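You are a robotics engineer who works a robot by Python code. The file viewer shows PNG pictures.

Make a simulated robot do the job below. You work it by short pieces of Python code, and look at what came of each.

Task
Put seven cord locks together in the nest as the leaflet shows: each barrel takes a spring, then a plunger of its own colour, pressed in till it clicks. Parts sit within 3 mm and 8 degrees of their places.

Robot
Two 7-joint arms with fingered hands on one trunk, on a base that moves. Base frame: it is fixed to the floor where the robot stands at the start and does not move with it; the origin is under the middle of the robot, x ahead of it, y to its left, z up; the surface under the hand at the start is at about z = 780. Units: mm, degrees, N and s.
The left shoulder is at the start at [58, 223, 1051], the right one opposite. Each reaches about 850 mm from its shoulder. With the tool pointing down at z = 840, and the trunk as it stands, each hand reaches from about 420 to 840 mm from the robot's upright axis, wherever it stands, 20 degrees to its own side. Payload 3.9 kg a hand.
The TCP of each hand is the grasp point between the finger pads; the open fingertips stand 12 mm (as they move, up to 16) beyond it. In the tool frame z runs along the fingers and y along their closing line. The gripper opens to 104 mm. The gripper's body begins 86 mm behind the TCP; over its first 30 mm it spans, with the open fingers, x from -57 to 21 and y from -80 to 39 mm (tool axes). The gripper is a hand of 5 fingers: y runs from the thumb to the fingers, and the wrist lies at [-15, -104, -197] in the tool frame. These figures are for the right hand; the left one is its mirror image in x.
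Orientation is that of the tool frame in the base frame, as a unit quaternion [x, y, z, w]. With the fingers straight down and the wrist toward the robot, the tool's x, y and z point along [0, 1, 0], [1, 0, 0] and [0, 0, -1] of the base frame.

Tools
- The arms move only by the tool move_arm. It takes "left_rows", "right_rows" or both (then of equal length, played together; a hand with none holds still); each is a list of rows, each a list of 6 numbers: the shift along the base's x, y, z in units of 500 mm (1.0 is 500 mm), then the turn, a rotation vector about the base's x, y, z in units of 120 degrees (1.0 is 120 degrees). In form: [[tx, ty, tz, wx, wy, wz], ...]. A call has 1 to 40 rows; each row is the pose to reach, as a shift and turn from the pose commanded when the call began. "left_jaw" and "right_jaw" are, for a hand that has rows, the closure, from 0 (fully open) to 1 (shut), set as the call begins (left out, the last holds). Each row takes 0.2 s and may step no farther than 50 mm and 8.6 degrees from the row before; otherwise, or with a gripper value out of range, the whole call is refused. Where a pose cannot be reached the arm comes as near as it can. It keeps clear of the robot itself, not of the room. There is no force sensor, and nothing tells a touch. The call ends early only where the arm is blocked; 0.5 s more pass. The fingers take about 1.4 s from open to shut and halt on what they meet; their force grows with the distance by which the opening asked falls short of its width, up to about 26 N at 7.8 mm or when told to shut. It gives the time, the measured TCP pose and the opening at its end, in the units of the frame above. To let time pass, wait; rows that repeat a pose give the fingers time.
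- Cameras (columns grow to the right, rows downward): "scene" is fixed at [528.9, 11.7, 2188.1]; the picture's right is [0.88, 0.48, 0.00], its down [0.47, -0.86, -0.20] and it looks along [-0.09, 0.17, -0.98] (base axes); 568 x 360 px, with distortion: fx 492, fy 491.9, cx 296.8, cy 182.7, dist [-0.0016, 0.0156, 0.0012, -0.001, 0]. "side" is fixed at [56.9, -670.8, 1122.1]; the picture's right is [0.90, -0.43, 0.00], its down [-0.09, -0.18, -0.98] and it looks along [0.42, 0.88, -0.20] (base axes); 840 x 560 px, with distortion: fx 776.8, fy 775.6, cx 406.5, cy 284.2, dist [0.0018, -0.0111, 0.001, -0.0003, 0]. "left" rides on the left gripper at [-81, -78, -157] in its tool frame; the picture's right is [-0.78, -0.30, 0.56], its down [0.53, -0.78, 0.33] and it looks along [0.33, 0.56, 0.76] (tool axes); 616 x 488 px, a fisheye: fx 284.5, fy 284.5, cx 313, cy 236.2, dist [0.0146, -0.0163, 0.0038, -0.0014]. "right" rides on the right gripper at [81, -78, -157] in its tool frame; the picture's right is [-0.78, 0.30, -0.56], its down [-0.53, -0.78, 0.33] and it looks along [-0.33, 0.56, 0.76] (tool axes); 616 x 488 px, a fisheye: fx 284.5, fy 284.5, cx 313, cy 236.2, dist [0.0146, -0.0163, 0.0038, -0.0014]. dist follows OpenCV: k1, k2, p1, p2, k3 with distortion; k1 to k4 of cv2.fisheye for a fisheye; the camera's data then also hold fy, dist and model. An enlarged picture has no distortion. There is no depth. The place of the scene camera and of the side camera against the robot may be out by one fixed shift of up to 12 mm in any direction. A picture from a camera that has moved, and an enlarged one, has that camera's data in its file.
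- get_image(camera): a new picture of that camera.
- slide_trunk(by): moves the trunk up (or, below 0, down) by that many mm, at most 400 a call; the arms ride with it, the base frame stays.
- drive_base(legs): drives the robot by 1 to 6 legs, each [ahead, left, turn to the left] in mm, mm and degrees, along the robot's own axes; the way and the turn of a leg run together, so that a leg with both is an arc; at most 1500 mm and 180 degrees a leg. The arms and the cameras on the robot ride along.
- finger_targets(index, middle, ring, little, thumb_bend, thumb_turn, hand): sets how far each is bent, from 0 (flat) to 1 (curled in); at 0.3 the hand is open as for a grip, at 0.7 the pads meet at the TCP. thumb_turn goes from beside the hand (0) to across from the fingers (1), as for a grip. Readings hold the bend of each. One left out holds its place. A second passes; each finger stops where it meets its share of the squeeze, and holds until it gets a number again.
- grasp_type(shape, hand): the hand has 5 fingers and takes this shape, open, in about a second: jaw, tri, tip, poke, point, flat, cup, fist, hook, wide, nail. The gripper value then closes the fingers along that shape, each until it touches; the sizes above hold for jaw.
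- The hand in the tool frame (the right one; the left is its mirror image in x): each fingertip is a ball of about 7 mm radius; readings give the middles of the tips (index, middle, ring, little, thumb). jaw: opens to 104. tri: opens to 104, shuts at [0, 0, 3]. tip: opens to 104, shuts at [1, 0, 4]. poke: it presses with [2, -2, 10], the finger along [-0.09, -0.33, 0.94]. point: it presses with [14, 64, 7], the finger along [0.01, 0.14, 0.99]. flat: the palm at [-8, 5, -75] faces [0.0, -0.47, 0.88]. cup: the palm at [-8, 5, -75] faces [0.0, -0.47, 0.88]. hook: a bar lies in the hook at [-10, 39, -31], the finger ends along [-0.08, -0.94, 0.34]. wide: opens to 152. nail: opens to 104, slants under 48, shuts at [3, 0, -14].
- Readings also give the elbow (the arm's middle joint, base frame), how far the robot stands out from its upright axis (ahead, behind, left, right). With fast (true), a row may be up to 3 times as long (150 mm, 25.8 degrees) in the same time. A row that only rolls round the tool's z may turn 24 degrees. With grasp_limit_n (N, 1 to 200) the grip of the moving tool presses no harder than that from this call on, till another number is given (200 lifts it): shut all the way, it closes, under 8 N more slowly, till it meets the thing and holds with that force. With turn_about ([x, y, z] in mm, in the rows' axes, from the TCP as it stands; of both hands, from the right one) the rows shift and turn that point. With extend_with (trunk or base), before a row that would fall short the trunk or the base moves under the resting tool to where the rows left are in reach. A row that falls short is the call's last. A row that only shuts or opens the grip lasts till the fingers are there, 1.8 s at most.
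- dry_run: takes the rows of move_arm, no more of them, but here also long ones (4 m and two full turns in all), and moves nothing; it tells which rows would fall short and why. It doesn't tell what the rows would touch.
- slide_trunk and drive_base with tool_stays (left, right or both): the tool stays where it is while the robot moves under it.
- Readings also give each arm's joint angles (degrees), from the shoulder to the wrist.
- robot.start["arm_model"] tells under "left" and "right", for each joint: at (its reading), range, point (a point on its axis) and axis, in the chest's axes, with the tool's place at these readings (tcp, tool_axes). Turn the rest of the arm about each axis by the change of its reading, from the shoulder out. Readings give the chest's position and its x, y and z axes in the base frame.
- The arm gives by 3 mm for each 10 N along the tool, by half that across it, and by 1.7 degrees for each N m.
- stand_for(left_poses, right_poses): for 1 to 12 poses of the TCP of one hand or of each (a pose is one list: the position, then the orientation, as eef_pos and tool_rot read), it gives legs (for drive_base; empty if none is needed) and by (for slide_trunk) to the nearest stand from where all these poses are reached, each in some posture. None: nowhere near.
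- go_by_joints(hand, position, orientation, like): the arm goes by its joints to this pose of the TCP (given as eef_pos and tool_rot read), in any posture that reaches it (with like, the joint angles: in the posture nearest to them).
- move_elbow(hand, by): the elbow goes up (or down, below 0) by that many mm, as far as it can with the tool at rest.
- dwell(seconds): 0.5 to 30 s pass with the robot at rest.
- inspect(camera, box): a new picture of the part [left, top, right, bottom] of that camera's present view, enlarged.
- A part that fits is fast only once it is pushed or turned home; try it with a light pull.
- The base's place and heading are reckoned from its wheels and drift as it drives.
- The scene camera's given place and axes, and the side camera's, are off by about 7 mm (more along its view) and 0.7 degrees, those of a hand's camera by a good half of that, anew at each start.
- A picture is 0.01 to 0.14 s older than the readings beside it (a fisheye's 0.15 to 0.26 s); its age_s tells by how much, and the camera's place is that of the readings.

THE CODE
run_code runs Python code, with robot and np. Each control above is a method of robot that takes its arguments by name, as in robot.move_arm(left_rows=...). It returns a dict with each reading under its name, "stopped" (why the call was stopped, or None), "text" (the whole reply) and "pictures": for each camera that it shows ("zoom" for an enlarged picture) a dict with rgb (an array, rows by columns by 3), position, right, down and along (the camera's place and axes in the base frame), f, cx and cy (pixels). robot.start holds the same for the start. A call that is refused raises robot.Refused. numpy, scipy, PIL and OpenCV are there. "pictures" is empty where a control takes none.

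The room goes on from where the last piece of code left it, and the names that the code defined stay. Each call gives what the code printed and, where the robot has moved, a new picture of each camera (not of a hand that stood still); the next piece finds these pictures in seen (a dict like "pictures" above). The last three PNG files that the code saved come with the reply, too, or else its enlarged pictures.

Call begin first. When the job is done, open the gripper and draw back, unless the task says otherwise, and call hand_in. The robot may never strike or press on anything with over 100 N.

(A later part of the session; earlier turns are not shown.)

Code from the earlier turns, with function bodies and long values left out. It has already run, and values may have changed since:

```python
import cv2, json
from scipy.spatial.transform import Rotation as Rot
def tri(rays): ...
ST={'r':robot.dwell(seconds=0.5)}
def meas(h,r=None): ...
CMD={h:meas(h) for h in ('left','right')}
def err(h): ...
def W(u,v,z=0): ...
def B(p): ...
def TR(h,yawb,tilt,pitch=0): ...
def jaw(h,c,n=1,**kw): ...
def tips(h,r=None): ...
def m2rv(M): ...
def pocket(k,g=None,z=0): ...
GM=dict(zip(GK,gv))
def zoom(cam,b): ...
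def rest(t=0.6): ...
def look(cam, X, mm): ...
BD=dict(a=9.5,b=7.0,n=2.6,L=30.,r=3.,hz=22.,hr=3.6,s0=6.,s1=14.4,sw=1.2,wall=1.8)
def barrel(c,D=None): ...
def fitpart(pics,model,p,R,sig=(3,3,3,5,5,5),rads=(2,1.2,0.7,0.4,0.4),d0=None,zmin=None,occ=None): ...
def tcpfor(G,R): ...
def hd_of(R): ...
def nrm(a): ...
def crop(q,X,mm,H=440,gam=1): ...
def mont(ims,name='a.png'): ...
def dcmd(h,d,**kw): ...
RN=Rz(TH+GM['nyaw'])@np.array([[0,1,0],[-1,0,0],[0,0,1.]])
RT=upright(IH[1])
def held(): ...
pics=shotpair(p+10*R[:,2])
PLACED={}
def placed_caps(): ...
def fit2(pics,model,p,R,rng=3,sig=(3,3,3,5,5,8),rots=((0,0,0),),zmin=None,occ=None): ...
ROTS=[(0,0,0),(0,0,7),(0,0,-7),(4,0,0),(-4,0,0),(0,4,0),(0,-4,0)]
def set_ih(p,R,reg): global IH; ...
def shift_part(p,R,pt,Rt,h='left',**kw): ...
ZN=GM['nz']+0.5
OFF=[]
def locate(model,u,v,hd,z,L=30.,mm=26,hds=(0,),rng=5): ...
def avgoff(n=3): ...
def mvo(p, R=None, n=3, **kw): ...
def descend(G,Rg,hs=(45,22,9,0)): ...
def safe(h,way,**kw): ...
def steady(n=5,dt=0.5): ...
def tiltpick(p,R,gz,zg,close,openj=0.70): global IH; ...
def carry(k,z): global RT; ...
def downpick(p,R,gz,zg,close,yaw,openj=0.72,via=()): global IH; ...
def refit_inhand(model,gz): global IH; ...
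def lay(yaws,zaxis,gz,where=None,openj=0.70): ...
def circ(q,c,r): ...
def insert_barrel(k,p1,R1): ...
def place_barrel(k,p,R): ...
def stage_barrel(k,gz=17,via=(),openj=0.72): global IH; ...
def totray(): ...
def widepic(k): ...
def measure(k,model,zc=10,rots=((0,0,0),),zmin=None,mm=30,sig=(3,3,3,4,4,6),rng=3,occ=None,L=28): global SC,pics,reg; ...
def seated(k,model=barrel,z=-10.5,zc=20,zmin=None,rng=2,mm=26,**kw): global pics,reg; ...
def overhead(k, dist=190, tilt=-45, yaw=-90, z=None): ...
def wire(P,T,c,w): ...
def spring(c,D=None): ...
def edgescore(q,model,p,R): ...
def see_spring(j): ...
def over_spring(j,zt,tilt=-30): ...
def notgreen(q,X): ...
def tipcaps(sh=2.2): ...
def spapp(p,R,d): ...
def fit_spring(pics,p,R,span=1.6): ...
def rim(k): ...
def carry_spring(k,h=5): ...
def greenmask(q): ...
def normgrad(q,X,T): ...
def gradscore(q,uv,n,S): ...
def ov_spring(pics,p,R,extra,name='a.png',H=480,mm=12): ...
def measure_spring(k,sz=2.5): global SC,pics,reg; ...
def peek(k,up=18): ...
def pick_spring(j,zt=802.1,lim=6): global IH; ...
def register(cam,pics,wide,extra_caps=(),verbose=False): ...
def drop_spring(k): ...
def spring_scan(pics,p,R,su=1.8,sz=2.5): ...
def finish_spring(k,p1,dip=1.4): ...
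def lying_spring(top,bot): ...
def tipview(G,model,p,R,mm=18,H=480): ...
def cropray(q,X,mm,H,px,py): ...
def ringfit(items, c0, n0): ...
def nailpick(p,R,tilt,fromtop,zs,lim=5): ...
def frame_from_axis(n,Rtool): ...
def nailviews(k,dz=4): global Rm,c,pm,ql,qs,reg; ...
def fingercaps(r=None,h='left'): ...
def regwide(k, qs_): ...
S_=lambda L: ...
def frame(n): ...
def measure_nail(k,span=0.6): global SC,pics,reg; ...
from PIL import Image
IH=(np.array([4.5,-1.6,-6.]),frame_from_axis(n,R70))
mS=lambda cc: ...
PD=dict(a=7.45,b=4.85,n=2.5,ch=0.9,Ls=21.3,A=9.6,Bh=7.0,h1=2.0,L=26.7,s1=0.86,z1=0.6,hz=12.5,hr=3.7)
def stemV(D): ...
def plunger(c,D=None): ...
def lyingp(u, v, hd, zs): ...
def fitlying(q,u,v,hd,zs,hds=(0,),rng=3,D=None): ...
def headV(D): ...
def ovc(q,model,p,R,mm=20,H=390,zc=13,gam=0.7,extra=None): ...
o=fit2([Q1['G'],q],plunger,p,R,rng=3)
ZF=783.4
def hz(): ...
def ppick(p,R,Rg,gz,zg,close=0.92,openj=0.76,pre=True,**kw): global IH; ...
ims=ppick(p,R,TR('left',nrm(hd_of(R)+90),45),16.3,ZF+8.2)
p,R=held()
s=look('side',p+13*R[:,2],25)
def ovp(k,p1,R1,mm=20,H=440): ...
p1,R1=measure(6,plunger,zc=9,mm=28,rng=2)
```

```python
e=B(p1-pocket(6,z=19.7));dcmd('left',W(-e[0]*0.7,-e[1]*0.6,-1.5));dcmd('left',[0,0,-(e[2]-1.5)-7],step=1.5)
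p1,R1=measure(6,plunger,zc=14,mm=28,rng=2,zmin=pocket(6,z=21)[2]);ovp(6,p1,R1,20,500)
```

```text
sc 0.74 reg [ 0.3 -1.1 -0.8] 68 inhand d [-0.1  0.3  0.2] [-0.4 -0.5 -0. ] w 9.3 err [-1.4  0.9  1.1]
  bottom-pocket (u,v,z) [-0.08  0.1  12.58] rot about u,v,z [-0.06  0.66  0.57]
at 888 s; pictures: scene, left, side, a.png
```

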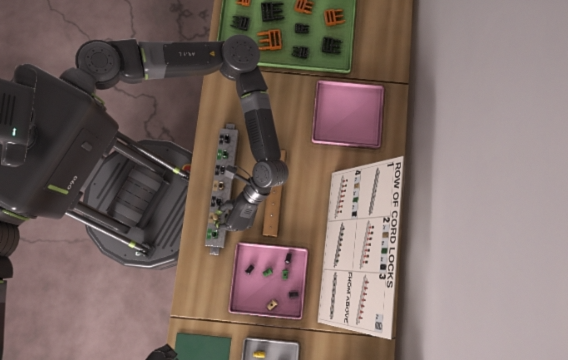

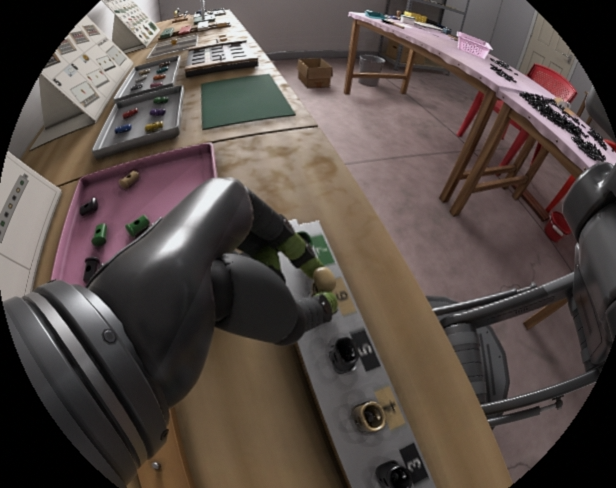

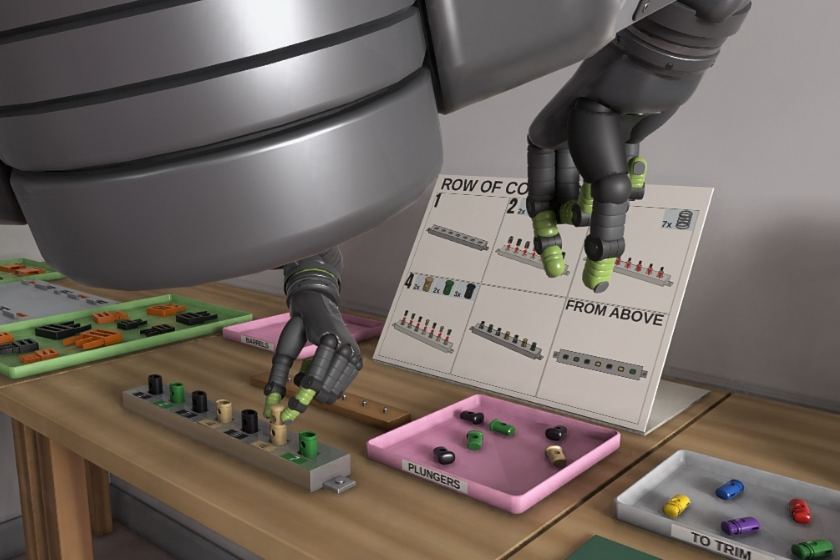

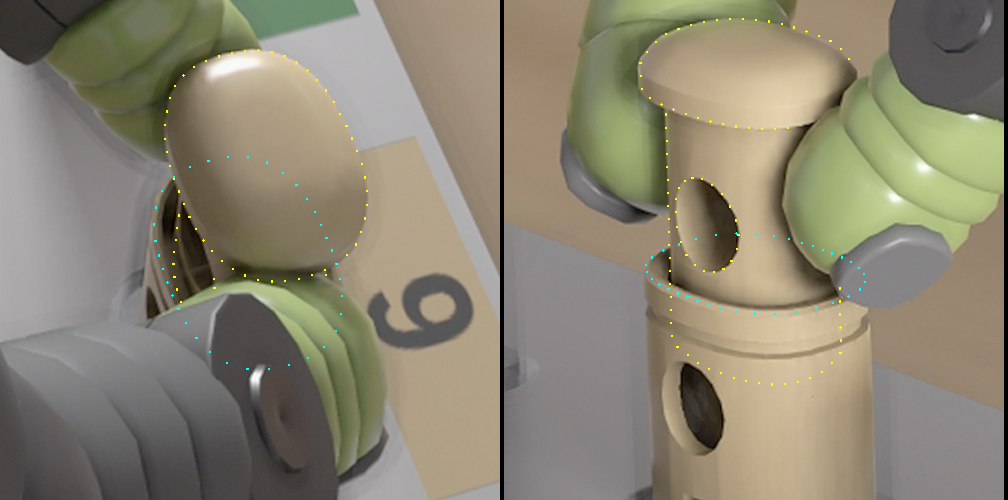

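```python
dcmd('left',[0,0,-0.8]);jaw('left',0.76);rest(0.5)
dcmd('left',[0,0,24],step=6);dcmd('left',W(18,-10,8),step=12)
def head(c):
    X,T=plunger(c);return X,T
def pheight(k,guess,rng=3):
    # foot height of the plunger in barrel k from the side camera (upright, centred)
    X=pocket(k,z=22);q=look('side',X,22);best=None
    for z in np.arange(guess-rng,guess+rng+.1,0.75):
        o=fitpart([q],plunger,pocket(k,z=z),RN,sig=(.4,.4,3,1,1,2),rads=(.8,.5,.4),zmin=pocket(k,z=21.5)[2])
        if best is None or o[2]>best[2]: best=o
    p,R,sc,_=best;return B(p-pocket(k)),sc,ovc(q,plunger,p,R,mm=20,H=400,zc=16,gam=0.6,extra=rim(k))
e,sc,im=pheight(6,6,7);print(e,sc,'head top above rim',e[2]+PD['L']-19.7);mont([im,crop(look('side',pocket(6,z=18),22),pocket(6,z=18),20,400,0.6)])
```

```text
[ 0.12 -0.18  4.3 ] 0.7934164144164144 head top above rim 10.902702140730462
at 892 s; pictures: scene, left, side, a.png
```

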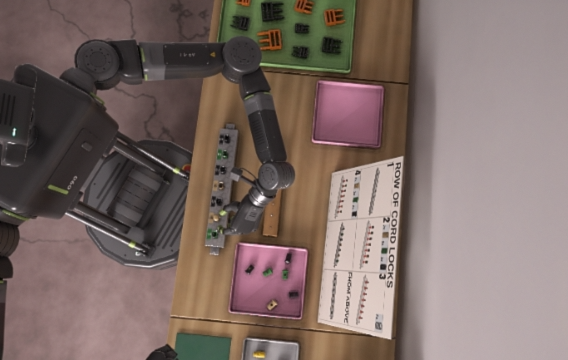

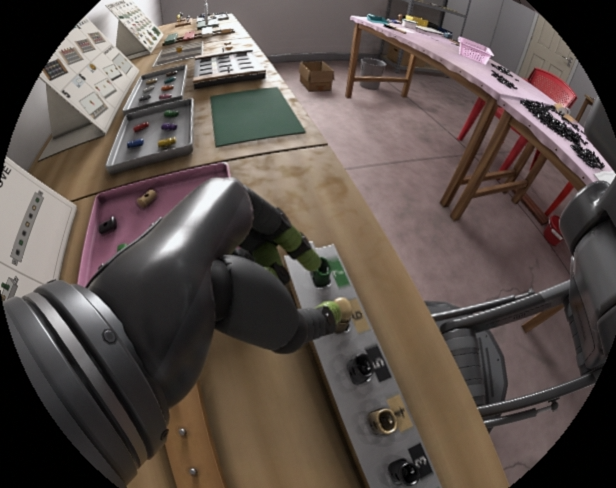

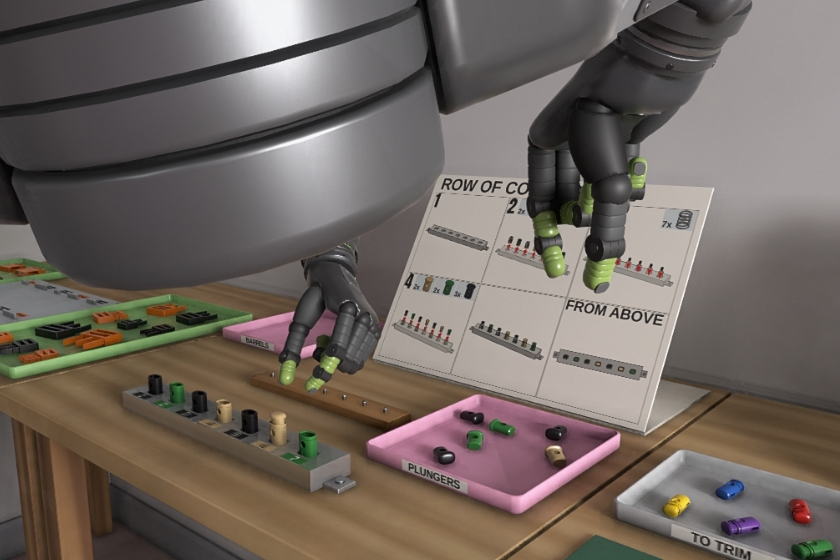

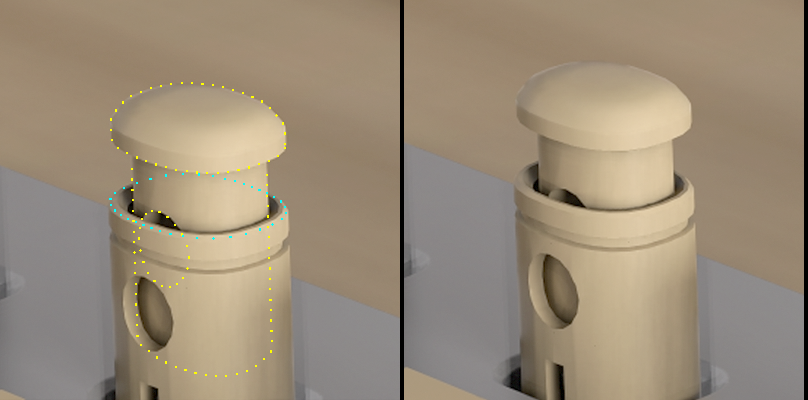

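```python
PLACED[6]=GM['nz']+31
Rp=TR('left',-90,0)
safe('left',[(CMD['left'][0]+[0,0,25],None),(pocket(6,z=85),Rp)],step=25)
r=robot.grasp_type(shape='poke',hand='left');ST['r']=r;r=rest(0.6);print(r['left_fingertips'],r['left_width'],r['left_joint angles']);print(r['text'][:1500])
s=look('side',pocket(6,z=90),70);mont([crop(s,pocket(6,z=90),70,500,0.7)])
```

```text
[[-2.1, -0.9, 1.8], [9.3, -3.3, -47.0], [25.6, -7.0, -55.2], [37.2, -8.1, -62.0], [-6.4, -2.5, -41.4]] 0.0 [92.6, 46.6, -93.0, 123.7, 77.9, -50.7, 13.4]
clock: 896.3
left_eef_pos: [270.0, 64.3, 888.0]
left_tool_rot: [0.979, 0.202, -0.001, -0.001]
left_width: 0.0
left_shape: poke
left_bend: [0.72, 0.93, 0.95, 0.96, 1.0, 1.0]
left_fingertips: [[-2.1, -0.9, 1.8], [9.3, -3.3, -47.0], [25.6, -7.0, -55.2], [37.2, -8.1, -62.0], [-6.4, -2.5, -41.4]]
left_joint angles: [92.6, 46.6, -93.0, 123.7, 77.9, -50.7, 13.4]
left_elbow: [157.5, 456.4, 1104.2]
right_eef_pos: [367.7, -278.0, 1029.7]
right_tool_rot: [0.058, 0.998, 0.0, -0.001]
right_width: 29.9
right_shape: tip
right_bend: [0.57, 0.93, 0.95, 0.96, 0.58, 1.0]
right_fingertips: [[0.4, 22.9, 4.3], [-8.6, -3.5, -47.1], [-24.7, -6.6, -55.2], [-35.9, -9.1, -61.7], [0.2, -24.4, 3.8]]
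right_joint angles: [102.3, 59.4, -79.8, 83.5, 122.8, -85.9, -55.0]
right_elbow: [97.7, -484.0, 1141.4]
trunk travel left (down, up): [-236.0, 155.0]
robot x, y, heading: [-115.4, 5.5, 0.0]
stands out: [553.0, 400.0, 511.0, 562.0]
chest position: [-121.0, 8.2, 1118.3]
chest axes: [[0.9959, -0.0001, -0.091], [0.0002, 1.0, 0.0007], [0.091, -0.0007, 0.9959]]
at 896 s; pictures: scene, left, side, a.png
```

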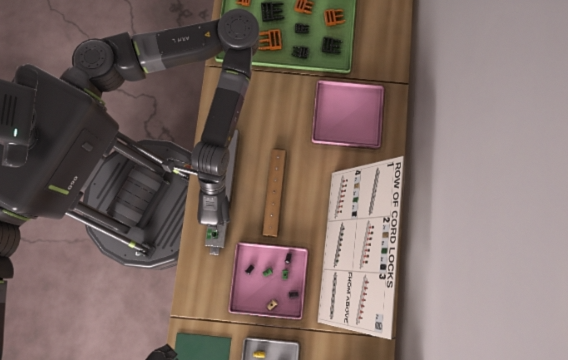

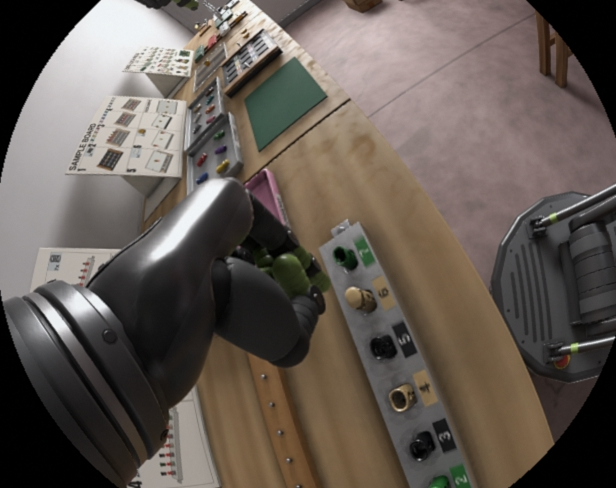

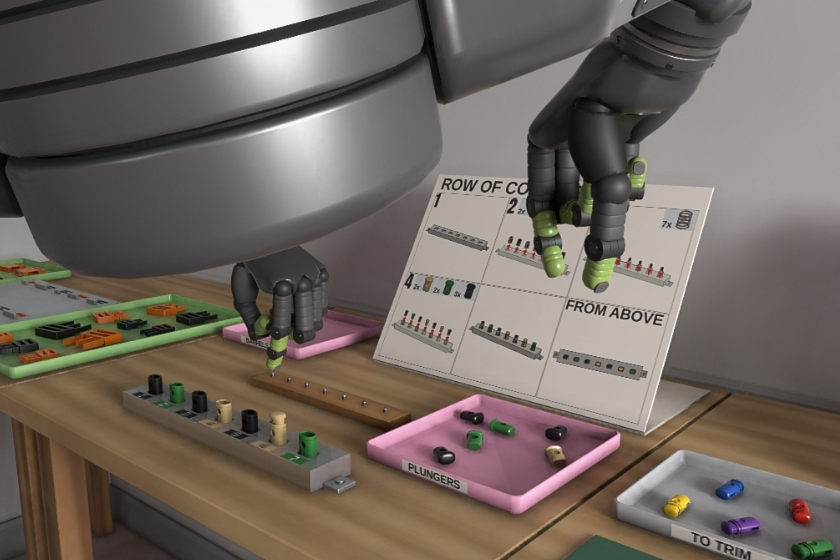

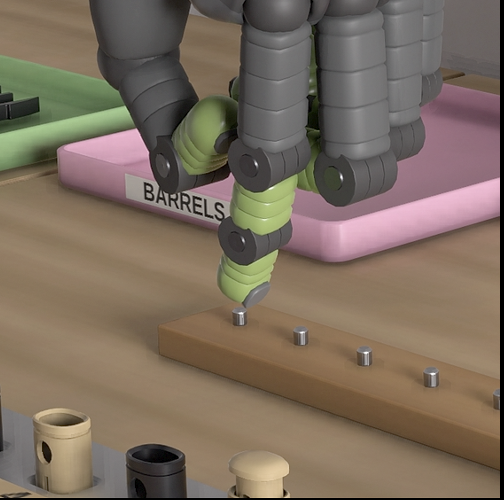

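```python
f=np.array([0.09,-0.33,0.94]);f/=np.linalg.norm(f);a=Rp@f;ax=np.cross(a,[0,0,-1.]);RP=Rot.from_rotvec(ax/np.linalg.norm(ax)*np.arcsin(np.linalg.norm(ax))).as_matrix()@Rp
FT=np.array([-2.0,-0.9,2.0])
def ftip():
    p,R=meas('left');return p+R@np.array(ST['r']['left_fingertips'][0])
def pokepos(k,h): return pocket(k,z=19.7+h+7.5)-RP@FT   # fingertip's lowest point h above the rim
safe('left',[(pokepos(6,35),RP)],step=20);OFF.clear()
for hh,st in ((25,8),(19,4),(15,3)): mvo(pokepos(6,hh),RP,step=st)
print(B(ftip()-pocket(6,z=19.7)),[B(o).round(1) for o in OFF],ST['r']['left_joint angles'],ST['r']['left_fingertips'][0])
X=pocket(6,z=33)
def two(k,mm=20,H=400,z=31):
    X=pocket(k,z=z);return [crop(look(cam,X,mm+3),X,mm,H,0.6) for cam in ('left','side')]
mont(two(6,22,480))
```

```text
[ 1.31  2.39 22.82] [array([ 1. , -1.3, -1.8]), array([ 2. , -0.5, -1.4]), array([ 0.3, -1.7, -1.5])] [77.1, 56.5, -92.8, 121.8, 80.6, -23.9, -4.1] [-2.0, -2.3, 1.1]
at 902 s; pictures: scene, left, side, a.png
```

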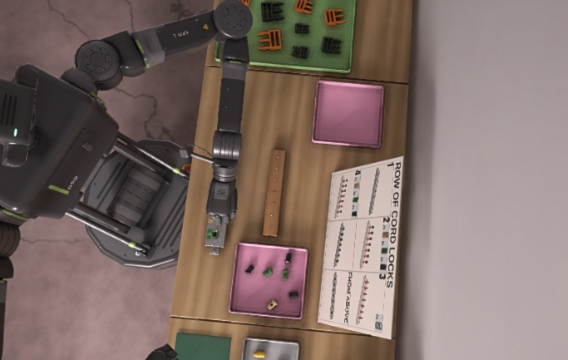

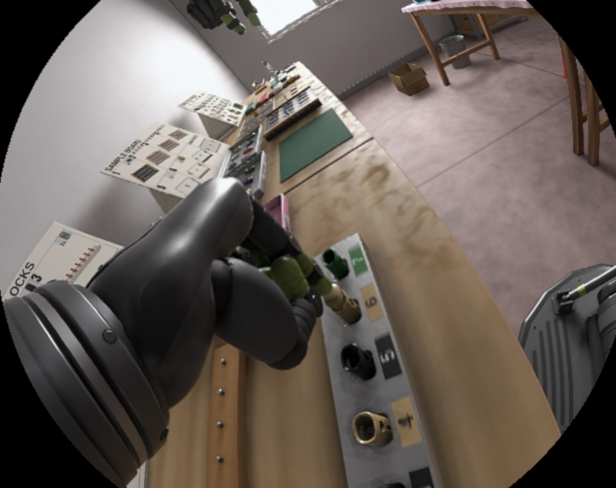

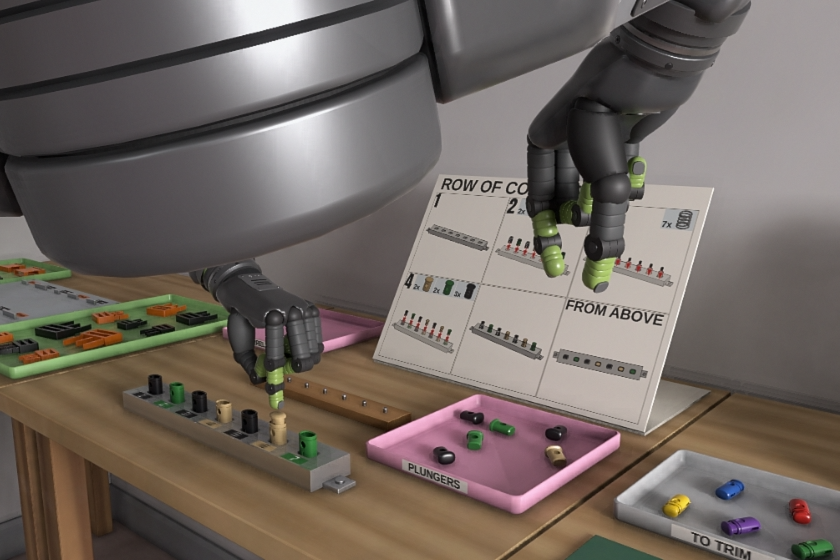

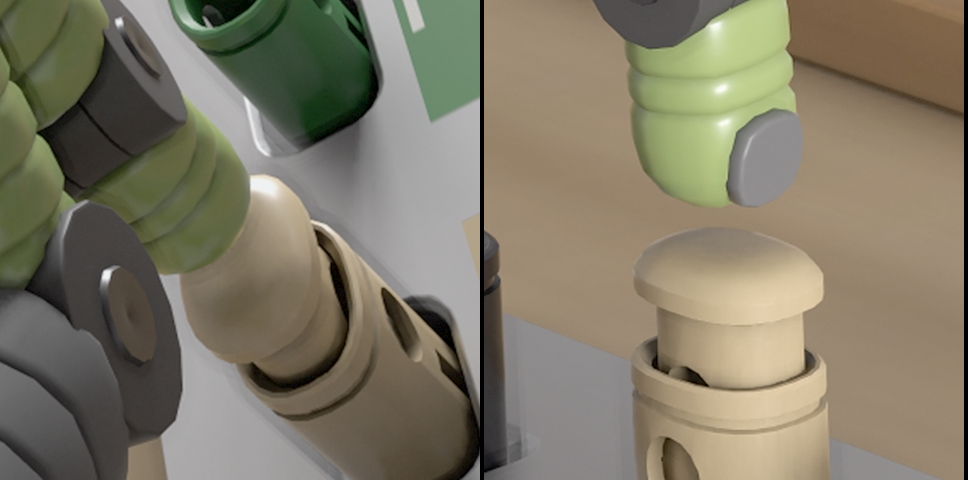

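```python
X=pocket(6,z=31);ql=look('left',X,25);qs=look('side',X,25);wide=widepic(6);reg=register('left',[ql],wide,[(pocket(6),pocket(6,z=31),10)]);print(B(reg[0][:3]),reg[1:])
Xt,e=tri([cropray(ql,X,22,480,185,205),cropray(qs,X,22,480,219,138)]);print(B(Xt-pocket(6,z=19.7)),e)
def ball(c,r=6.7):
    d=c/np.linalg.norm(c);e1=np.cross(d,[0,0,1.]);e1/=np.linalg.norm(e1);e2=np.cross(d,e1);a=np.linspace(0,2*np.pi,48,endpoint=False)
    P=r*(np.outer(np.cos(a),e1)+np.outer(np.sin(a),e2));T=np.outer(-np.sin(a),e1)+np.outer(np.cos(a),e2);k=P[:,2]<0.5;return P[k],T[k]
o=fitpart([ql,qs],ball,Xt,np.eye(3),sig=(2,2,2,.01,.01,.01),rads=(1,.6,.4));print(B(o[0]-pocket(6,z=19.7)),o[2])
pm,Rm=meas('left');print('in tool',Rm.T@(o[0]-pm-reg[0][:3]),'vs CMD',B(o[0]-CMD['left'][0]-RP@FT))
mont([ovc(q,ball,o[0],np.eye(3),mm=18,H=400,zc=-4,extra=rim(6)) for q in (ql,qs)])
```

```text
[-0.81 -0.49 -0.11] (103, 0.29512300059858604)
[-0.01  2.1  20.59] [0.3, 0.3]
[ 0.18  1.66 21.16] 0.40576200859235734
in tool [-2.18 -2.6   2.66] vs CMD [-1.35  2.59  0.25]
at 902 s; pictures: a.png
```

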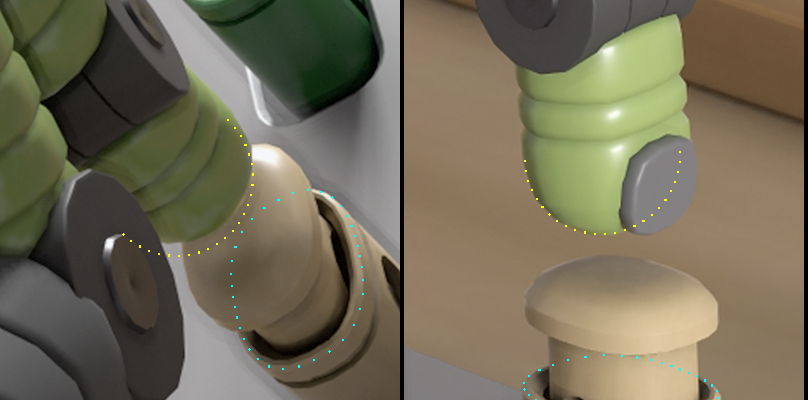

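```python
FT=np.array([-2.1,-2.4,2.4])
dcmd('left',W(-0.2,-1.7,0));rest(0.5)
def headz(k,guess,rng=2.25,q=None):
    # height of the head's top above the rim, from the head's sides only (finger may cover its top)
    X=pocket(k,z=22);q=q or look('side',X,22);best=None
    for h in np.arange(guess-rng,guess+rng+.1,0.75):
        p=pocket(k,z=19.7+h-PD['L'])
        o=fitpart([q],plunger,p,RN,sig=(.4,.4,3,1,1,2),rads=(.6,.4,.4),zmin=pocket(k,z=19.8)[2])
        if best is None or o[2]>best[2]: best=o
    p,R,sc,_=best;return B(p-pocket(k))[2]+PD['L']-19.7,sc,q,p,R
ims=[];z0=CMD['left'][0][2]
for d in (3.5,2,2,2,2):
    dcmd('left',[0,0,-d],step=1);r=rest(0.5);h,sc,q,p,R=headz(6,8,3.75)
    print('cmd past touch %.1f'%(z0-CMD['left'][0][2]-3.5),'head %.2f sc %.2f'%(h,sc),'err',B(err('left')[0]).round(1),r['left_fingertips'][0]);ims.append(crop(q,pocket(6,z=25),18,300,0.6))
mont(ims)
```

```text
cmd past touch 0.0 head 10.92 sc 0.74 err [-1.8  1.   1.9] [-2.0, -2.3, 1.1]
cmd past touch 2.0 head 11.04 sc 0.71 err [-1.   1.5  2.8] [-2.8, -1.4, 2.4]
cmd past touch 4.0 head 5.83 sc 0.23 err [-1.7  0.8  3.6] [-2.2, 3.9, 3.7]
cmd past touch 6.0 head 11.18 sc 0.62 err [-2.1  0.9  4.7] [-1.8, 0.6, 2.6]
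! off left [-0.5  -1.21  5.93] [-0.52 -0.26 -0.08]
cmd past touch 8.0 head 11.29 sc 0.65 err [-0.9 -0.9  5.9] [-2.7, -2.1, 2.1]
at 910 s; pictures: scene, left, side, a.png
```

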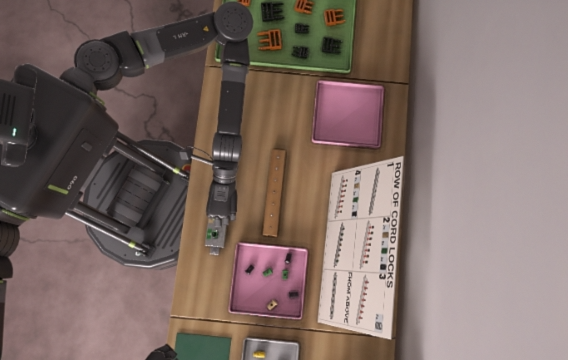

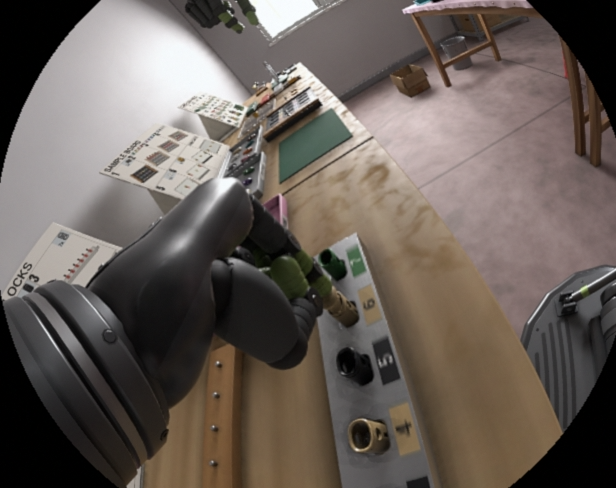

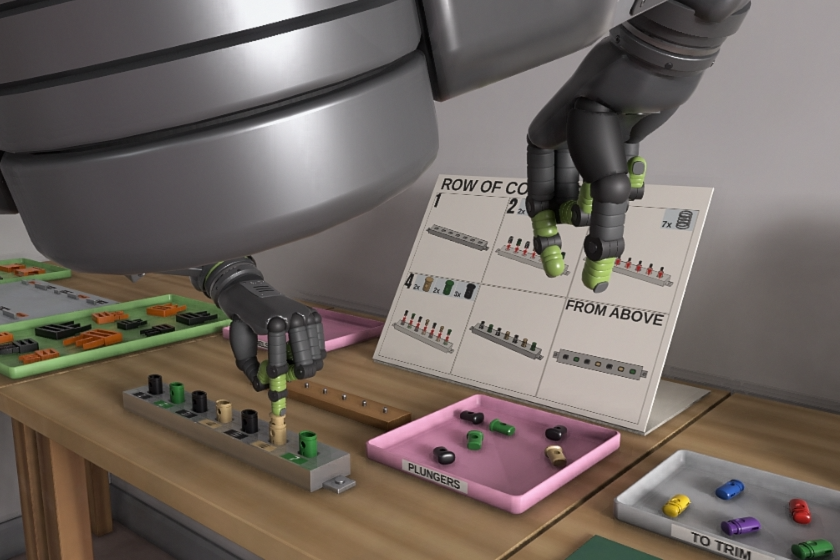

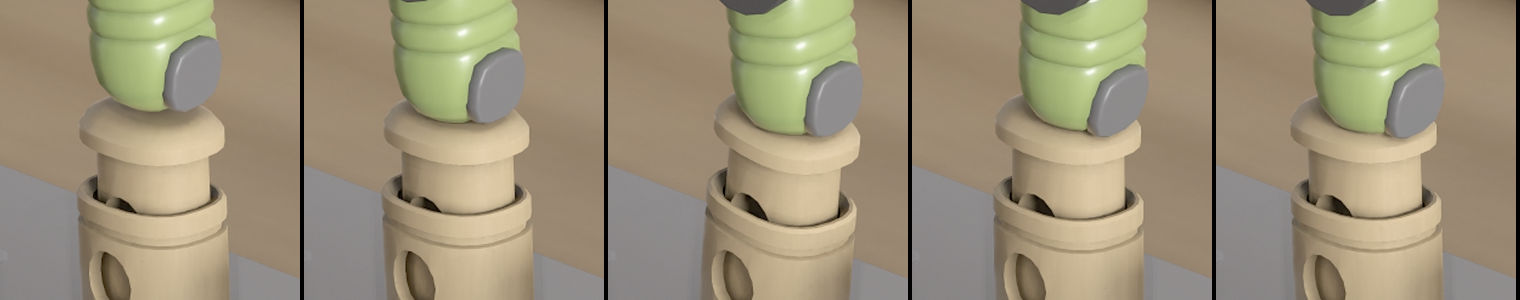

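```python
ims=two(6,26,400,z=22);r=rest(1.0);print(B(err('left')[0]),err('left')[1],r['left_fingertips'][0],r['left_bend'])
dcmd('left',[0,0,11],step=2);r=rest(0.8);print(B(err('left')[0]),r['left_fingertips'][0]);ims+=two(6,26,400,z=22)
print(headz(6,10,2.25)[:2]);mont(ims)
```

```text
[-1.09 -0.52  5.63] [-0.3  -0.11 -0.13] [-2.7, -2.1, 2.1] [0.71, 0.93, 0.95, 0.96, 1.0, 1.0]
[-0.65  0.27 -0.07] [-1.8, 1.3, 3.1]
(np.float64(11.730309672468188), 0.811212965221009)
at 914 s; pictures: scene, left, side, a.png
```

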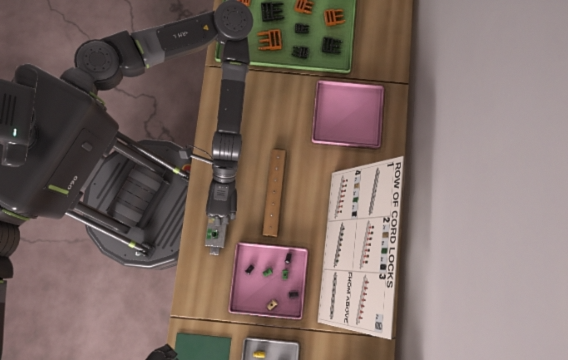

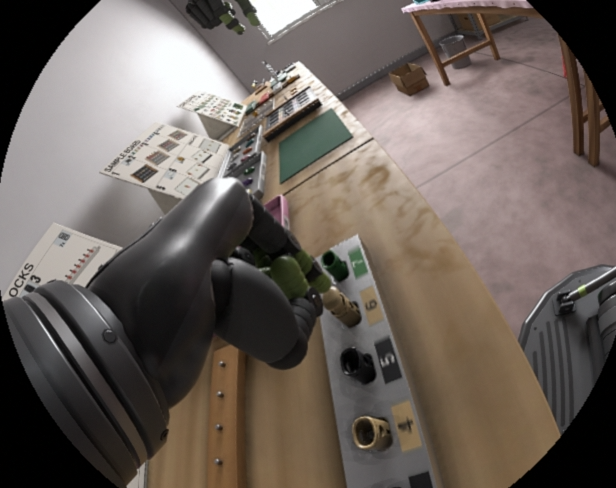

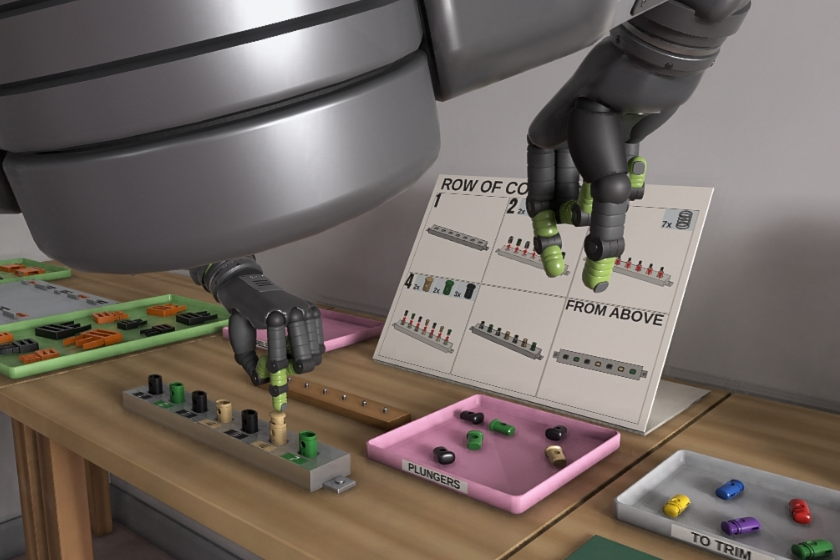

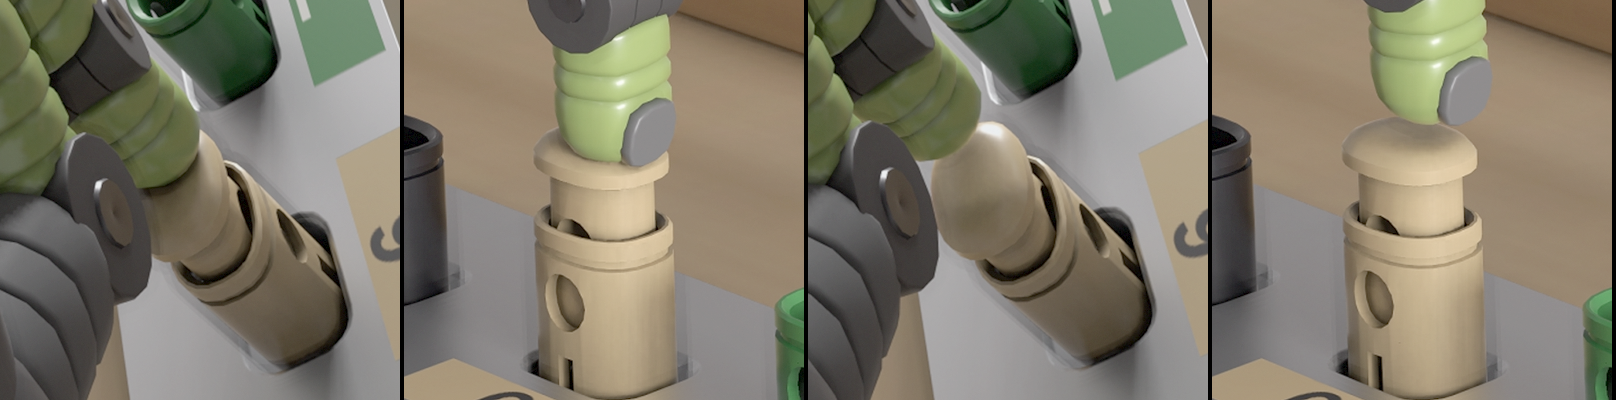

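```python
dcmd('left',[0,0,22],step=8);rest(0.8)
def barrel_lo(c):
    X,T=barrel(c);k=X[:,2]<BD['L']-0.9;return X[k],T[k]
def both(k,h=10,show=True):
    global pics
    X=pocket(k,z=16);pics=[look('left',X,26),look('side',X,26)];wide=widepic(k);reg=register('left',pics,wide,[(pocket(k),pocket(k,z=31),10)])
    b=fit2(pics,barrel_lo,pocket(k,z=-10.4),RN,rng=2,zmin=ZN+2,sig=(1,1,2,3,3,4))
    best=None
    for hh in np.arange(h-3,h+3.1,1):
        p0=b[0]+b[1][:,2]*(BD['L']+hh-PD['L'])
        o=fitpart(pics,plunger,p0,b[1],sig=(.5,.5,2,2,2,3),rads=(.7,.5,.4),zmin=(b[0]+b[1][:,2]*BD['L'])[2]+1.0)
        if best is None or o[2]>best[2]: best=o
    rel_=b[1].T@(best[0]+best[1][:,2]*PD['L']-b[0])
    print('lock',k,'barrel foot',B(b[0]-pocket(k)).round(2),'rot',B(m2rv(b[1]@RN.T)).round(1),'sc %.2f'%b[2],'| head above rim %.2f'%(rel_[2]-BD['L']),rel_[:2].round(2),'rel rot',B(m2rv(best[1]@b[1].T)).round(1),'sc %.2f'%best[2])
    ims=[]
    for q in pics:
        P=barrel_lo(b[1].T@(q['position']-b[0]))[0]@b[1].T+b[0];ims.append(ovc(q,plunger,best[0],best[1],mm=24,H=480,zc=11,gam=0.6,extra=P[P[:,2]>ZN]))
    if show: mont(ims)
    return rel_[2]-BD['L'],ims
h,_=both(6,11)
```

```text
lock 6 barrel foot [  0.16   0.08 -10.56] rot [-1.   0.2  0.7] sc 0.64 | head above rim 11.59 [-0.01 -0.02] rel rot [ 0.2 -0.2 -0.4] sc 0.60
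at 916 s; pictures: scene, left, side, a.png
```

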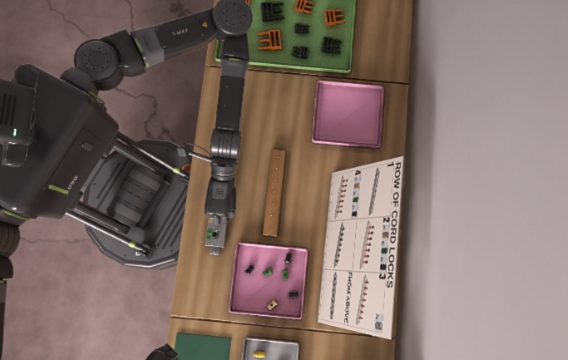

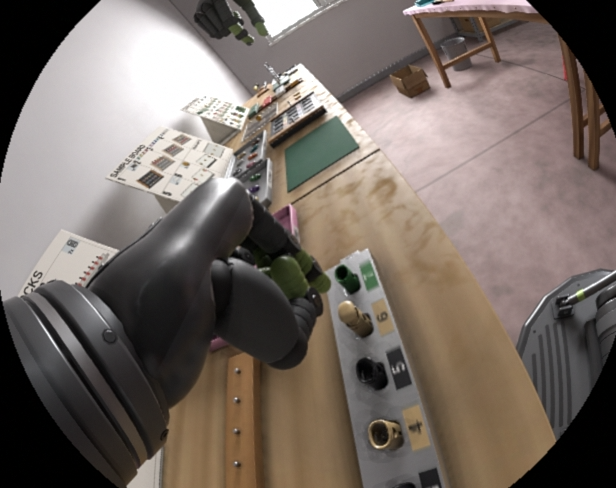

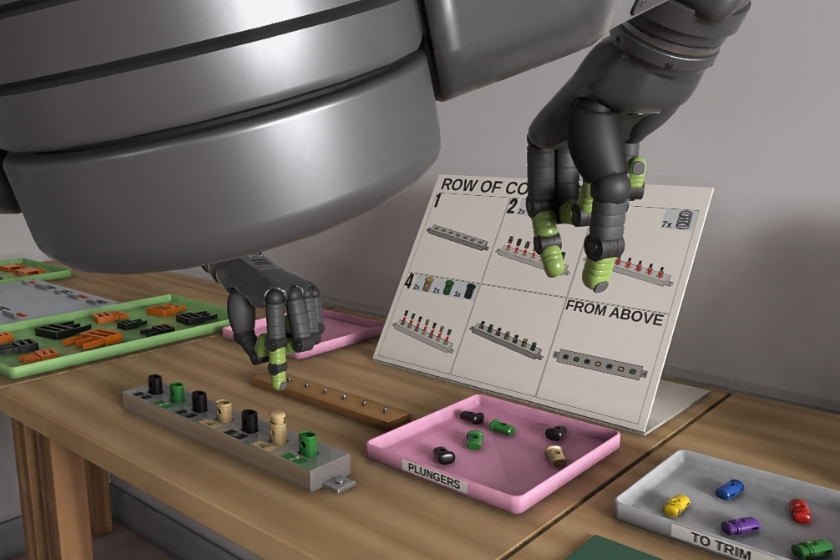

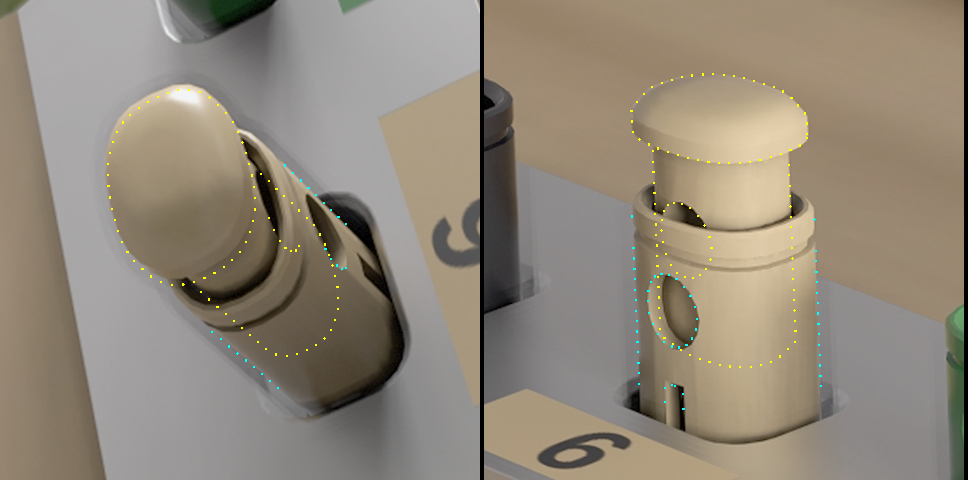

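```python
a=zoom('side',[468,312,548,366])['rgb'];b=zoom('side',[388,272,488,362])['rgb'];c_=zoom('side',[510,335,546,362])['rgb']
print(a.shape,b.shape,c_.shape)
Image.fromarray(np.hstack([cv2.resize(a,(800,540),interpolation=cv2.INTER_CUBIC),cv2.resize(c_,(720,540),interpolation=cv2.INTER_CUBIC)])).save('a.png')
Image.fromarray(b).save('b.png')
```

```text
(564, 840, 3) (564, 840, 3) (564, 840, 3)
at 916 s; pictures: a.png, b.png
```

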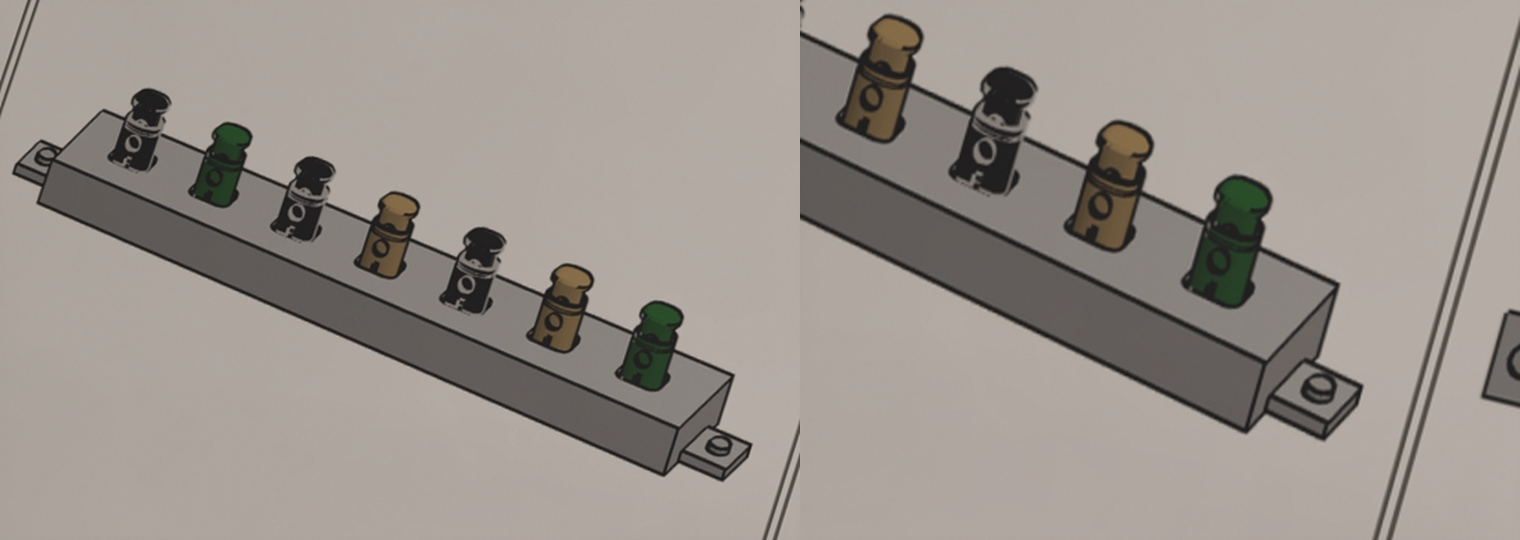

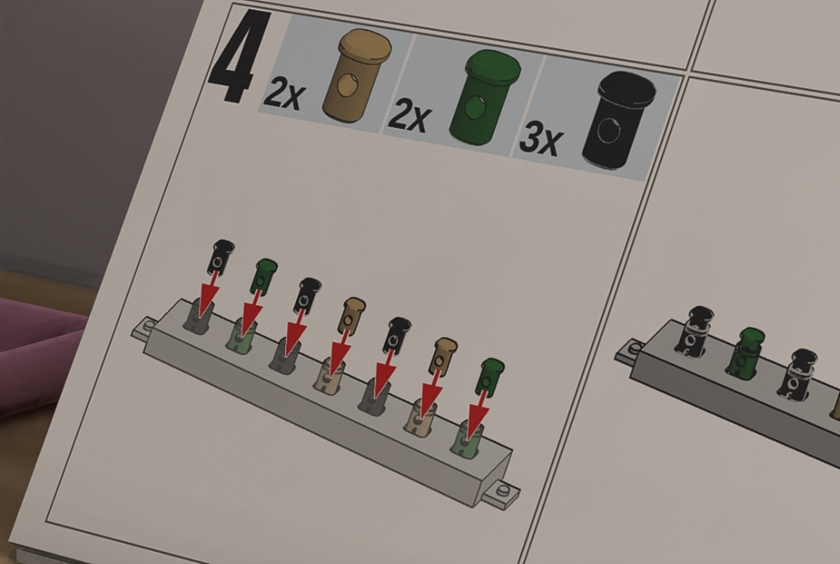

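```python
LF=zoom('side',[514,339,532,355])['rgb'];print(LF.shape)
Image.fromarray(cv2.resize(LF,None,fx=1.6,fy=1.6,interpolation=cv2.INTER_CUBIC)).save('a.png')
```

```text
(564, 840, 3)
at 916 s; pictures: a.png
```

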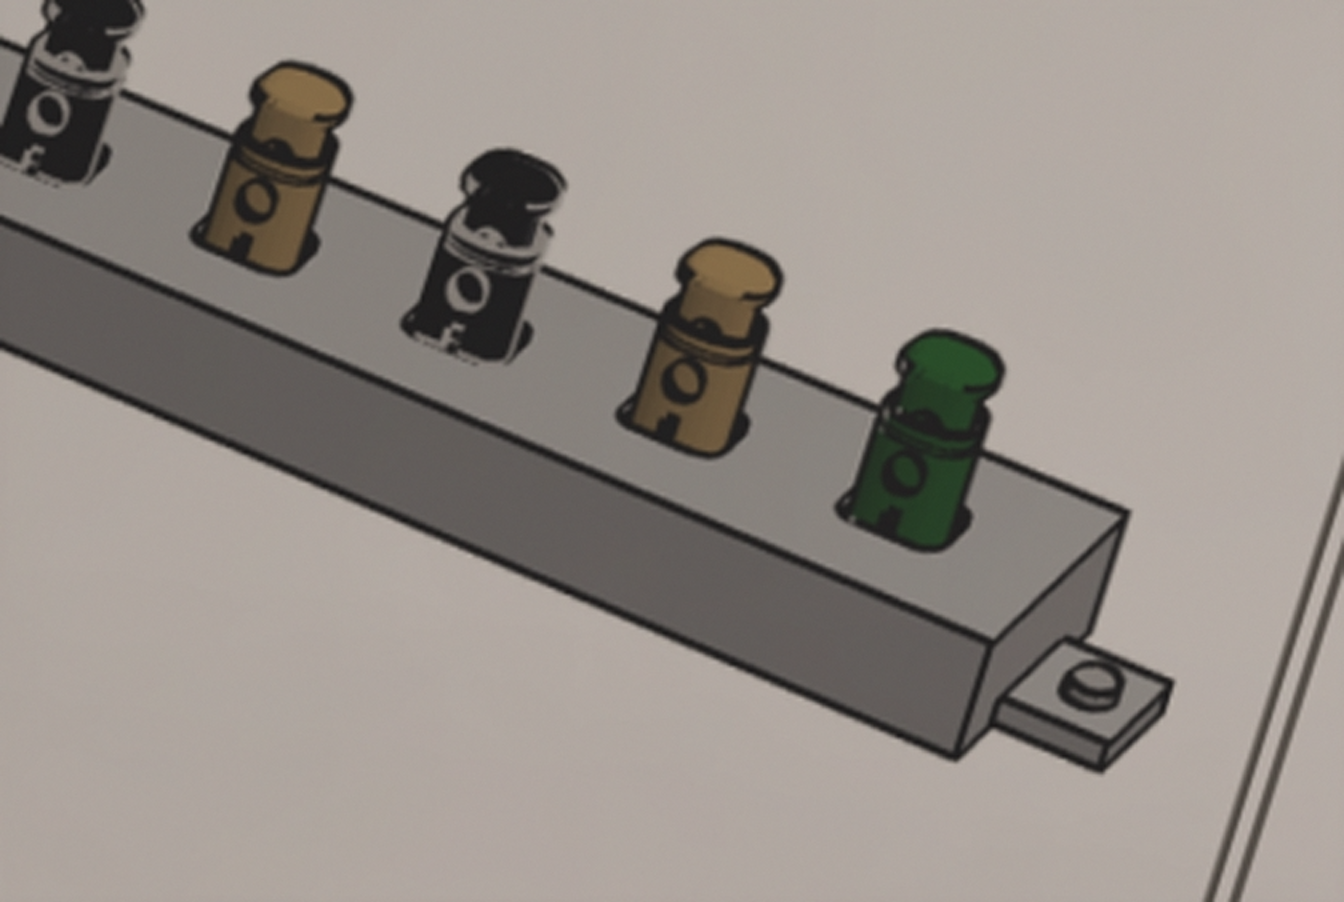

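```python
def seetip(k):
    rest(0.5);c=ftip();ql=look('left',c,22);qs=look('side',c,22);wide=widepic(k);reg=register('left',[ql],wide,[(pocket(k),pocket(k,z=31),10)])
    o=max((fitpart([ql,qs],ball,c+W(*d),np.eye(3),sig=(2,2,2,.01,.01,.01),rads=(1.2,.7,.4)) for d in ((0,0,0),(0,0,-1.2),(1,0,-.6),(-1,0,-.6),(0,1,-.6),(0,-1,-.6))),key=lambda o:o[2])
    e=B(o[0]-pocket(k,z=19.7));print(' tip',e.round(1),'sc %.2f'%o[2],'reading',B(c-pocket(k,z=19.7)).round(1),ST['r']['left_fingertips'][0]);return e,o[2],ovc(qs,ball,o[0],np.eye(3),mm=18,H=260,zc=-8)
dcmd('left',[0,0,-19],step=5)
e,sc,im=seetip(6);assert sc>0.25 and np.hypot(*e[:2])<6
dcmd('left',W(-e[0],-e[1]+0.3,0));e,sc,im=seetip(6);mont([im])
```

```text
tip [ 0.1 -5.3 23.2] sc 0.50 reading [-0.7 -4.9 24.4] [-1.8, 1.3, 3.1]
 tip [-0.   0.6 22.9] sc 0.45 reading [ 0.   2.3 23.2] [-1.8, 1.3, 3.1]
at 919 s; pictures: scene, left, side, a.png
```

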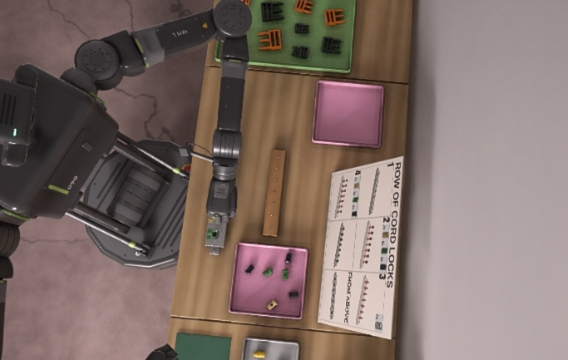

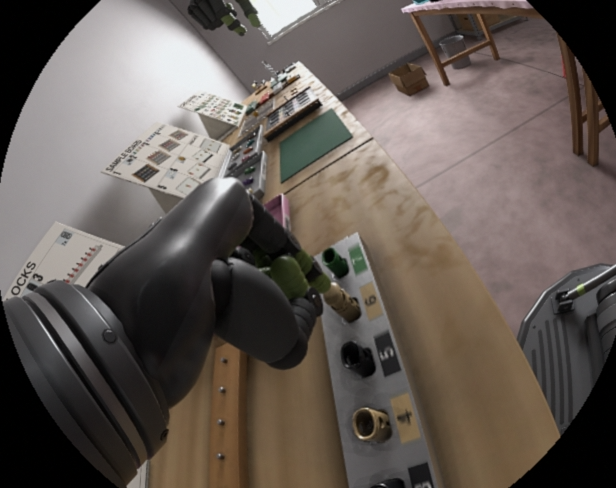

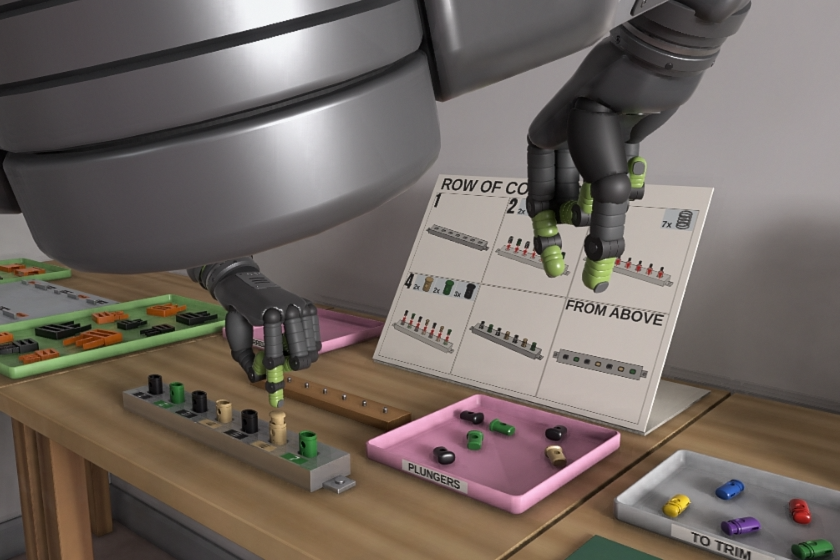

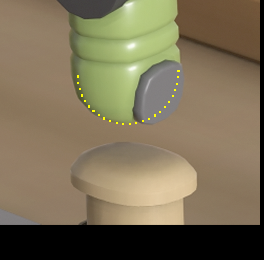

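```python
ims=[];dcmd('left',[0,0,-4.6],step=2)
tot=0
for d in (6,3,2.5):
    dcmd('left',[0,0,-d],step=1.5);ST['r']=r=robot.dwell(seconds=0.5);tot+=d;h,sc,q,p,R=headz(6,11,1.5);e=B(err('left')[0])
    print('past touch %.1f'%tot,'head %.2f sc %.2f'%(h,sc),'err',e.round(1),r['left_fingertips'][0]);ims.append(crop(q,pocket(6,z=25),18,300,0.6))
    if abs(r['left_fingertips'][0][1])>6 or e[2]>9.5: break
dcmd('left',[0,0,tot+4],step=2.5);dcmd('left',[0,0,22],step=10);rest(0.8)
h,im2=both(6,11,show=False);mont(ims+[cv2.resize(im2[1],(300,300))])
```

```text
past touch 6.0 head 11.35 sc 0.69 err [-1.1 -1.1  5.5] [-1.8, 1.3, 3.1]
past touch 9.0 head 11.23 sc 0.68 err [-1.7 -0.6  8. ] [-2.4, 0.7, 3.5]
past touch 11.5 head 11.81 sc 0.17 err [-2.  -0.8 10.3] [-1.7, 2.8, 4.0]
lock 6 barrel foot [  0.3   -0.08 -10.51] rot [-0.2 -0.1  0.1] sc 0.61 | head above rim 11.66 [-0.04 -0.  ] rel rot [-0.4  0.2 -0.4] sc 0.59
at 928 s; pictures: scene, left, side, a.png
```

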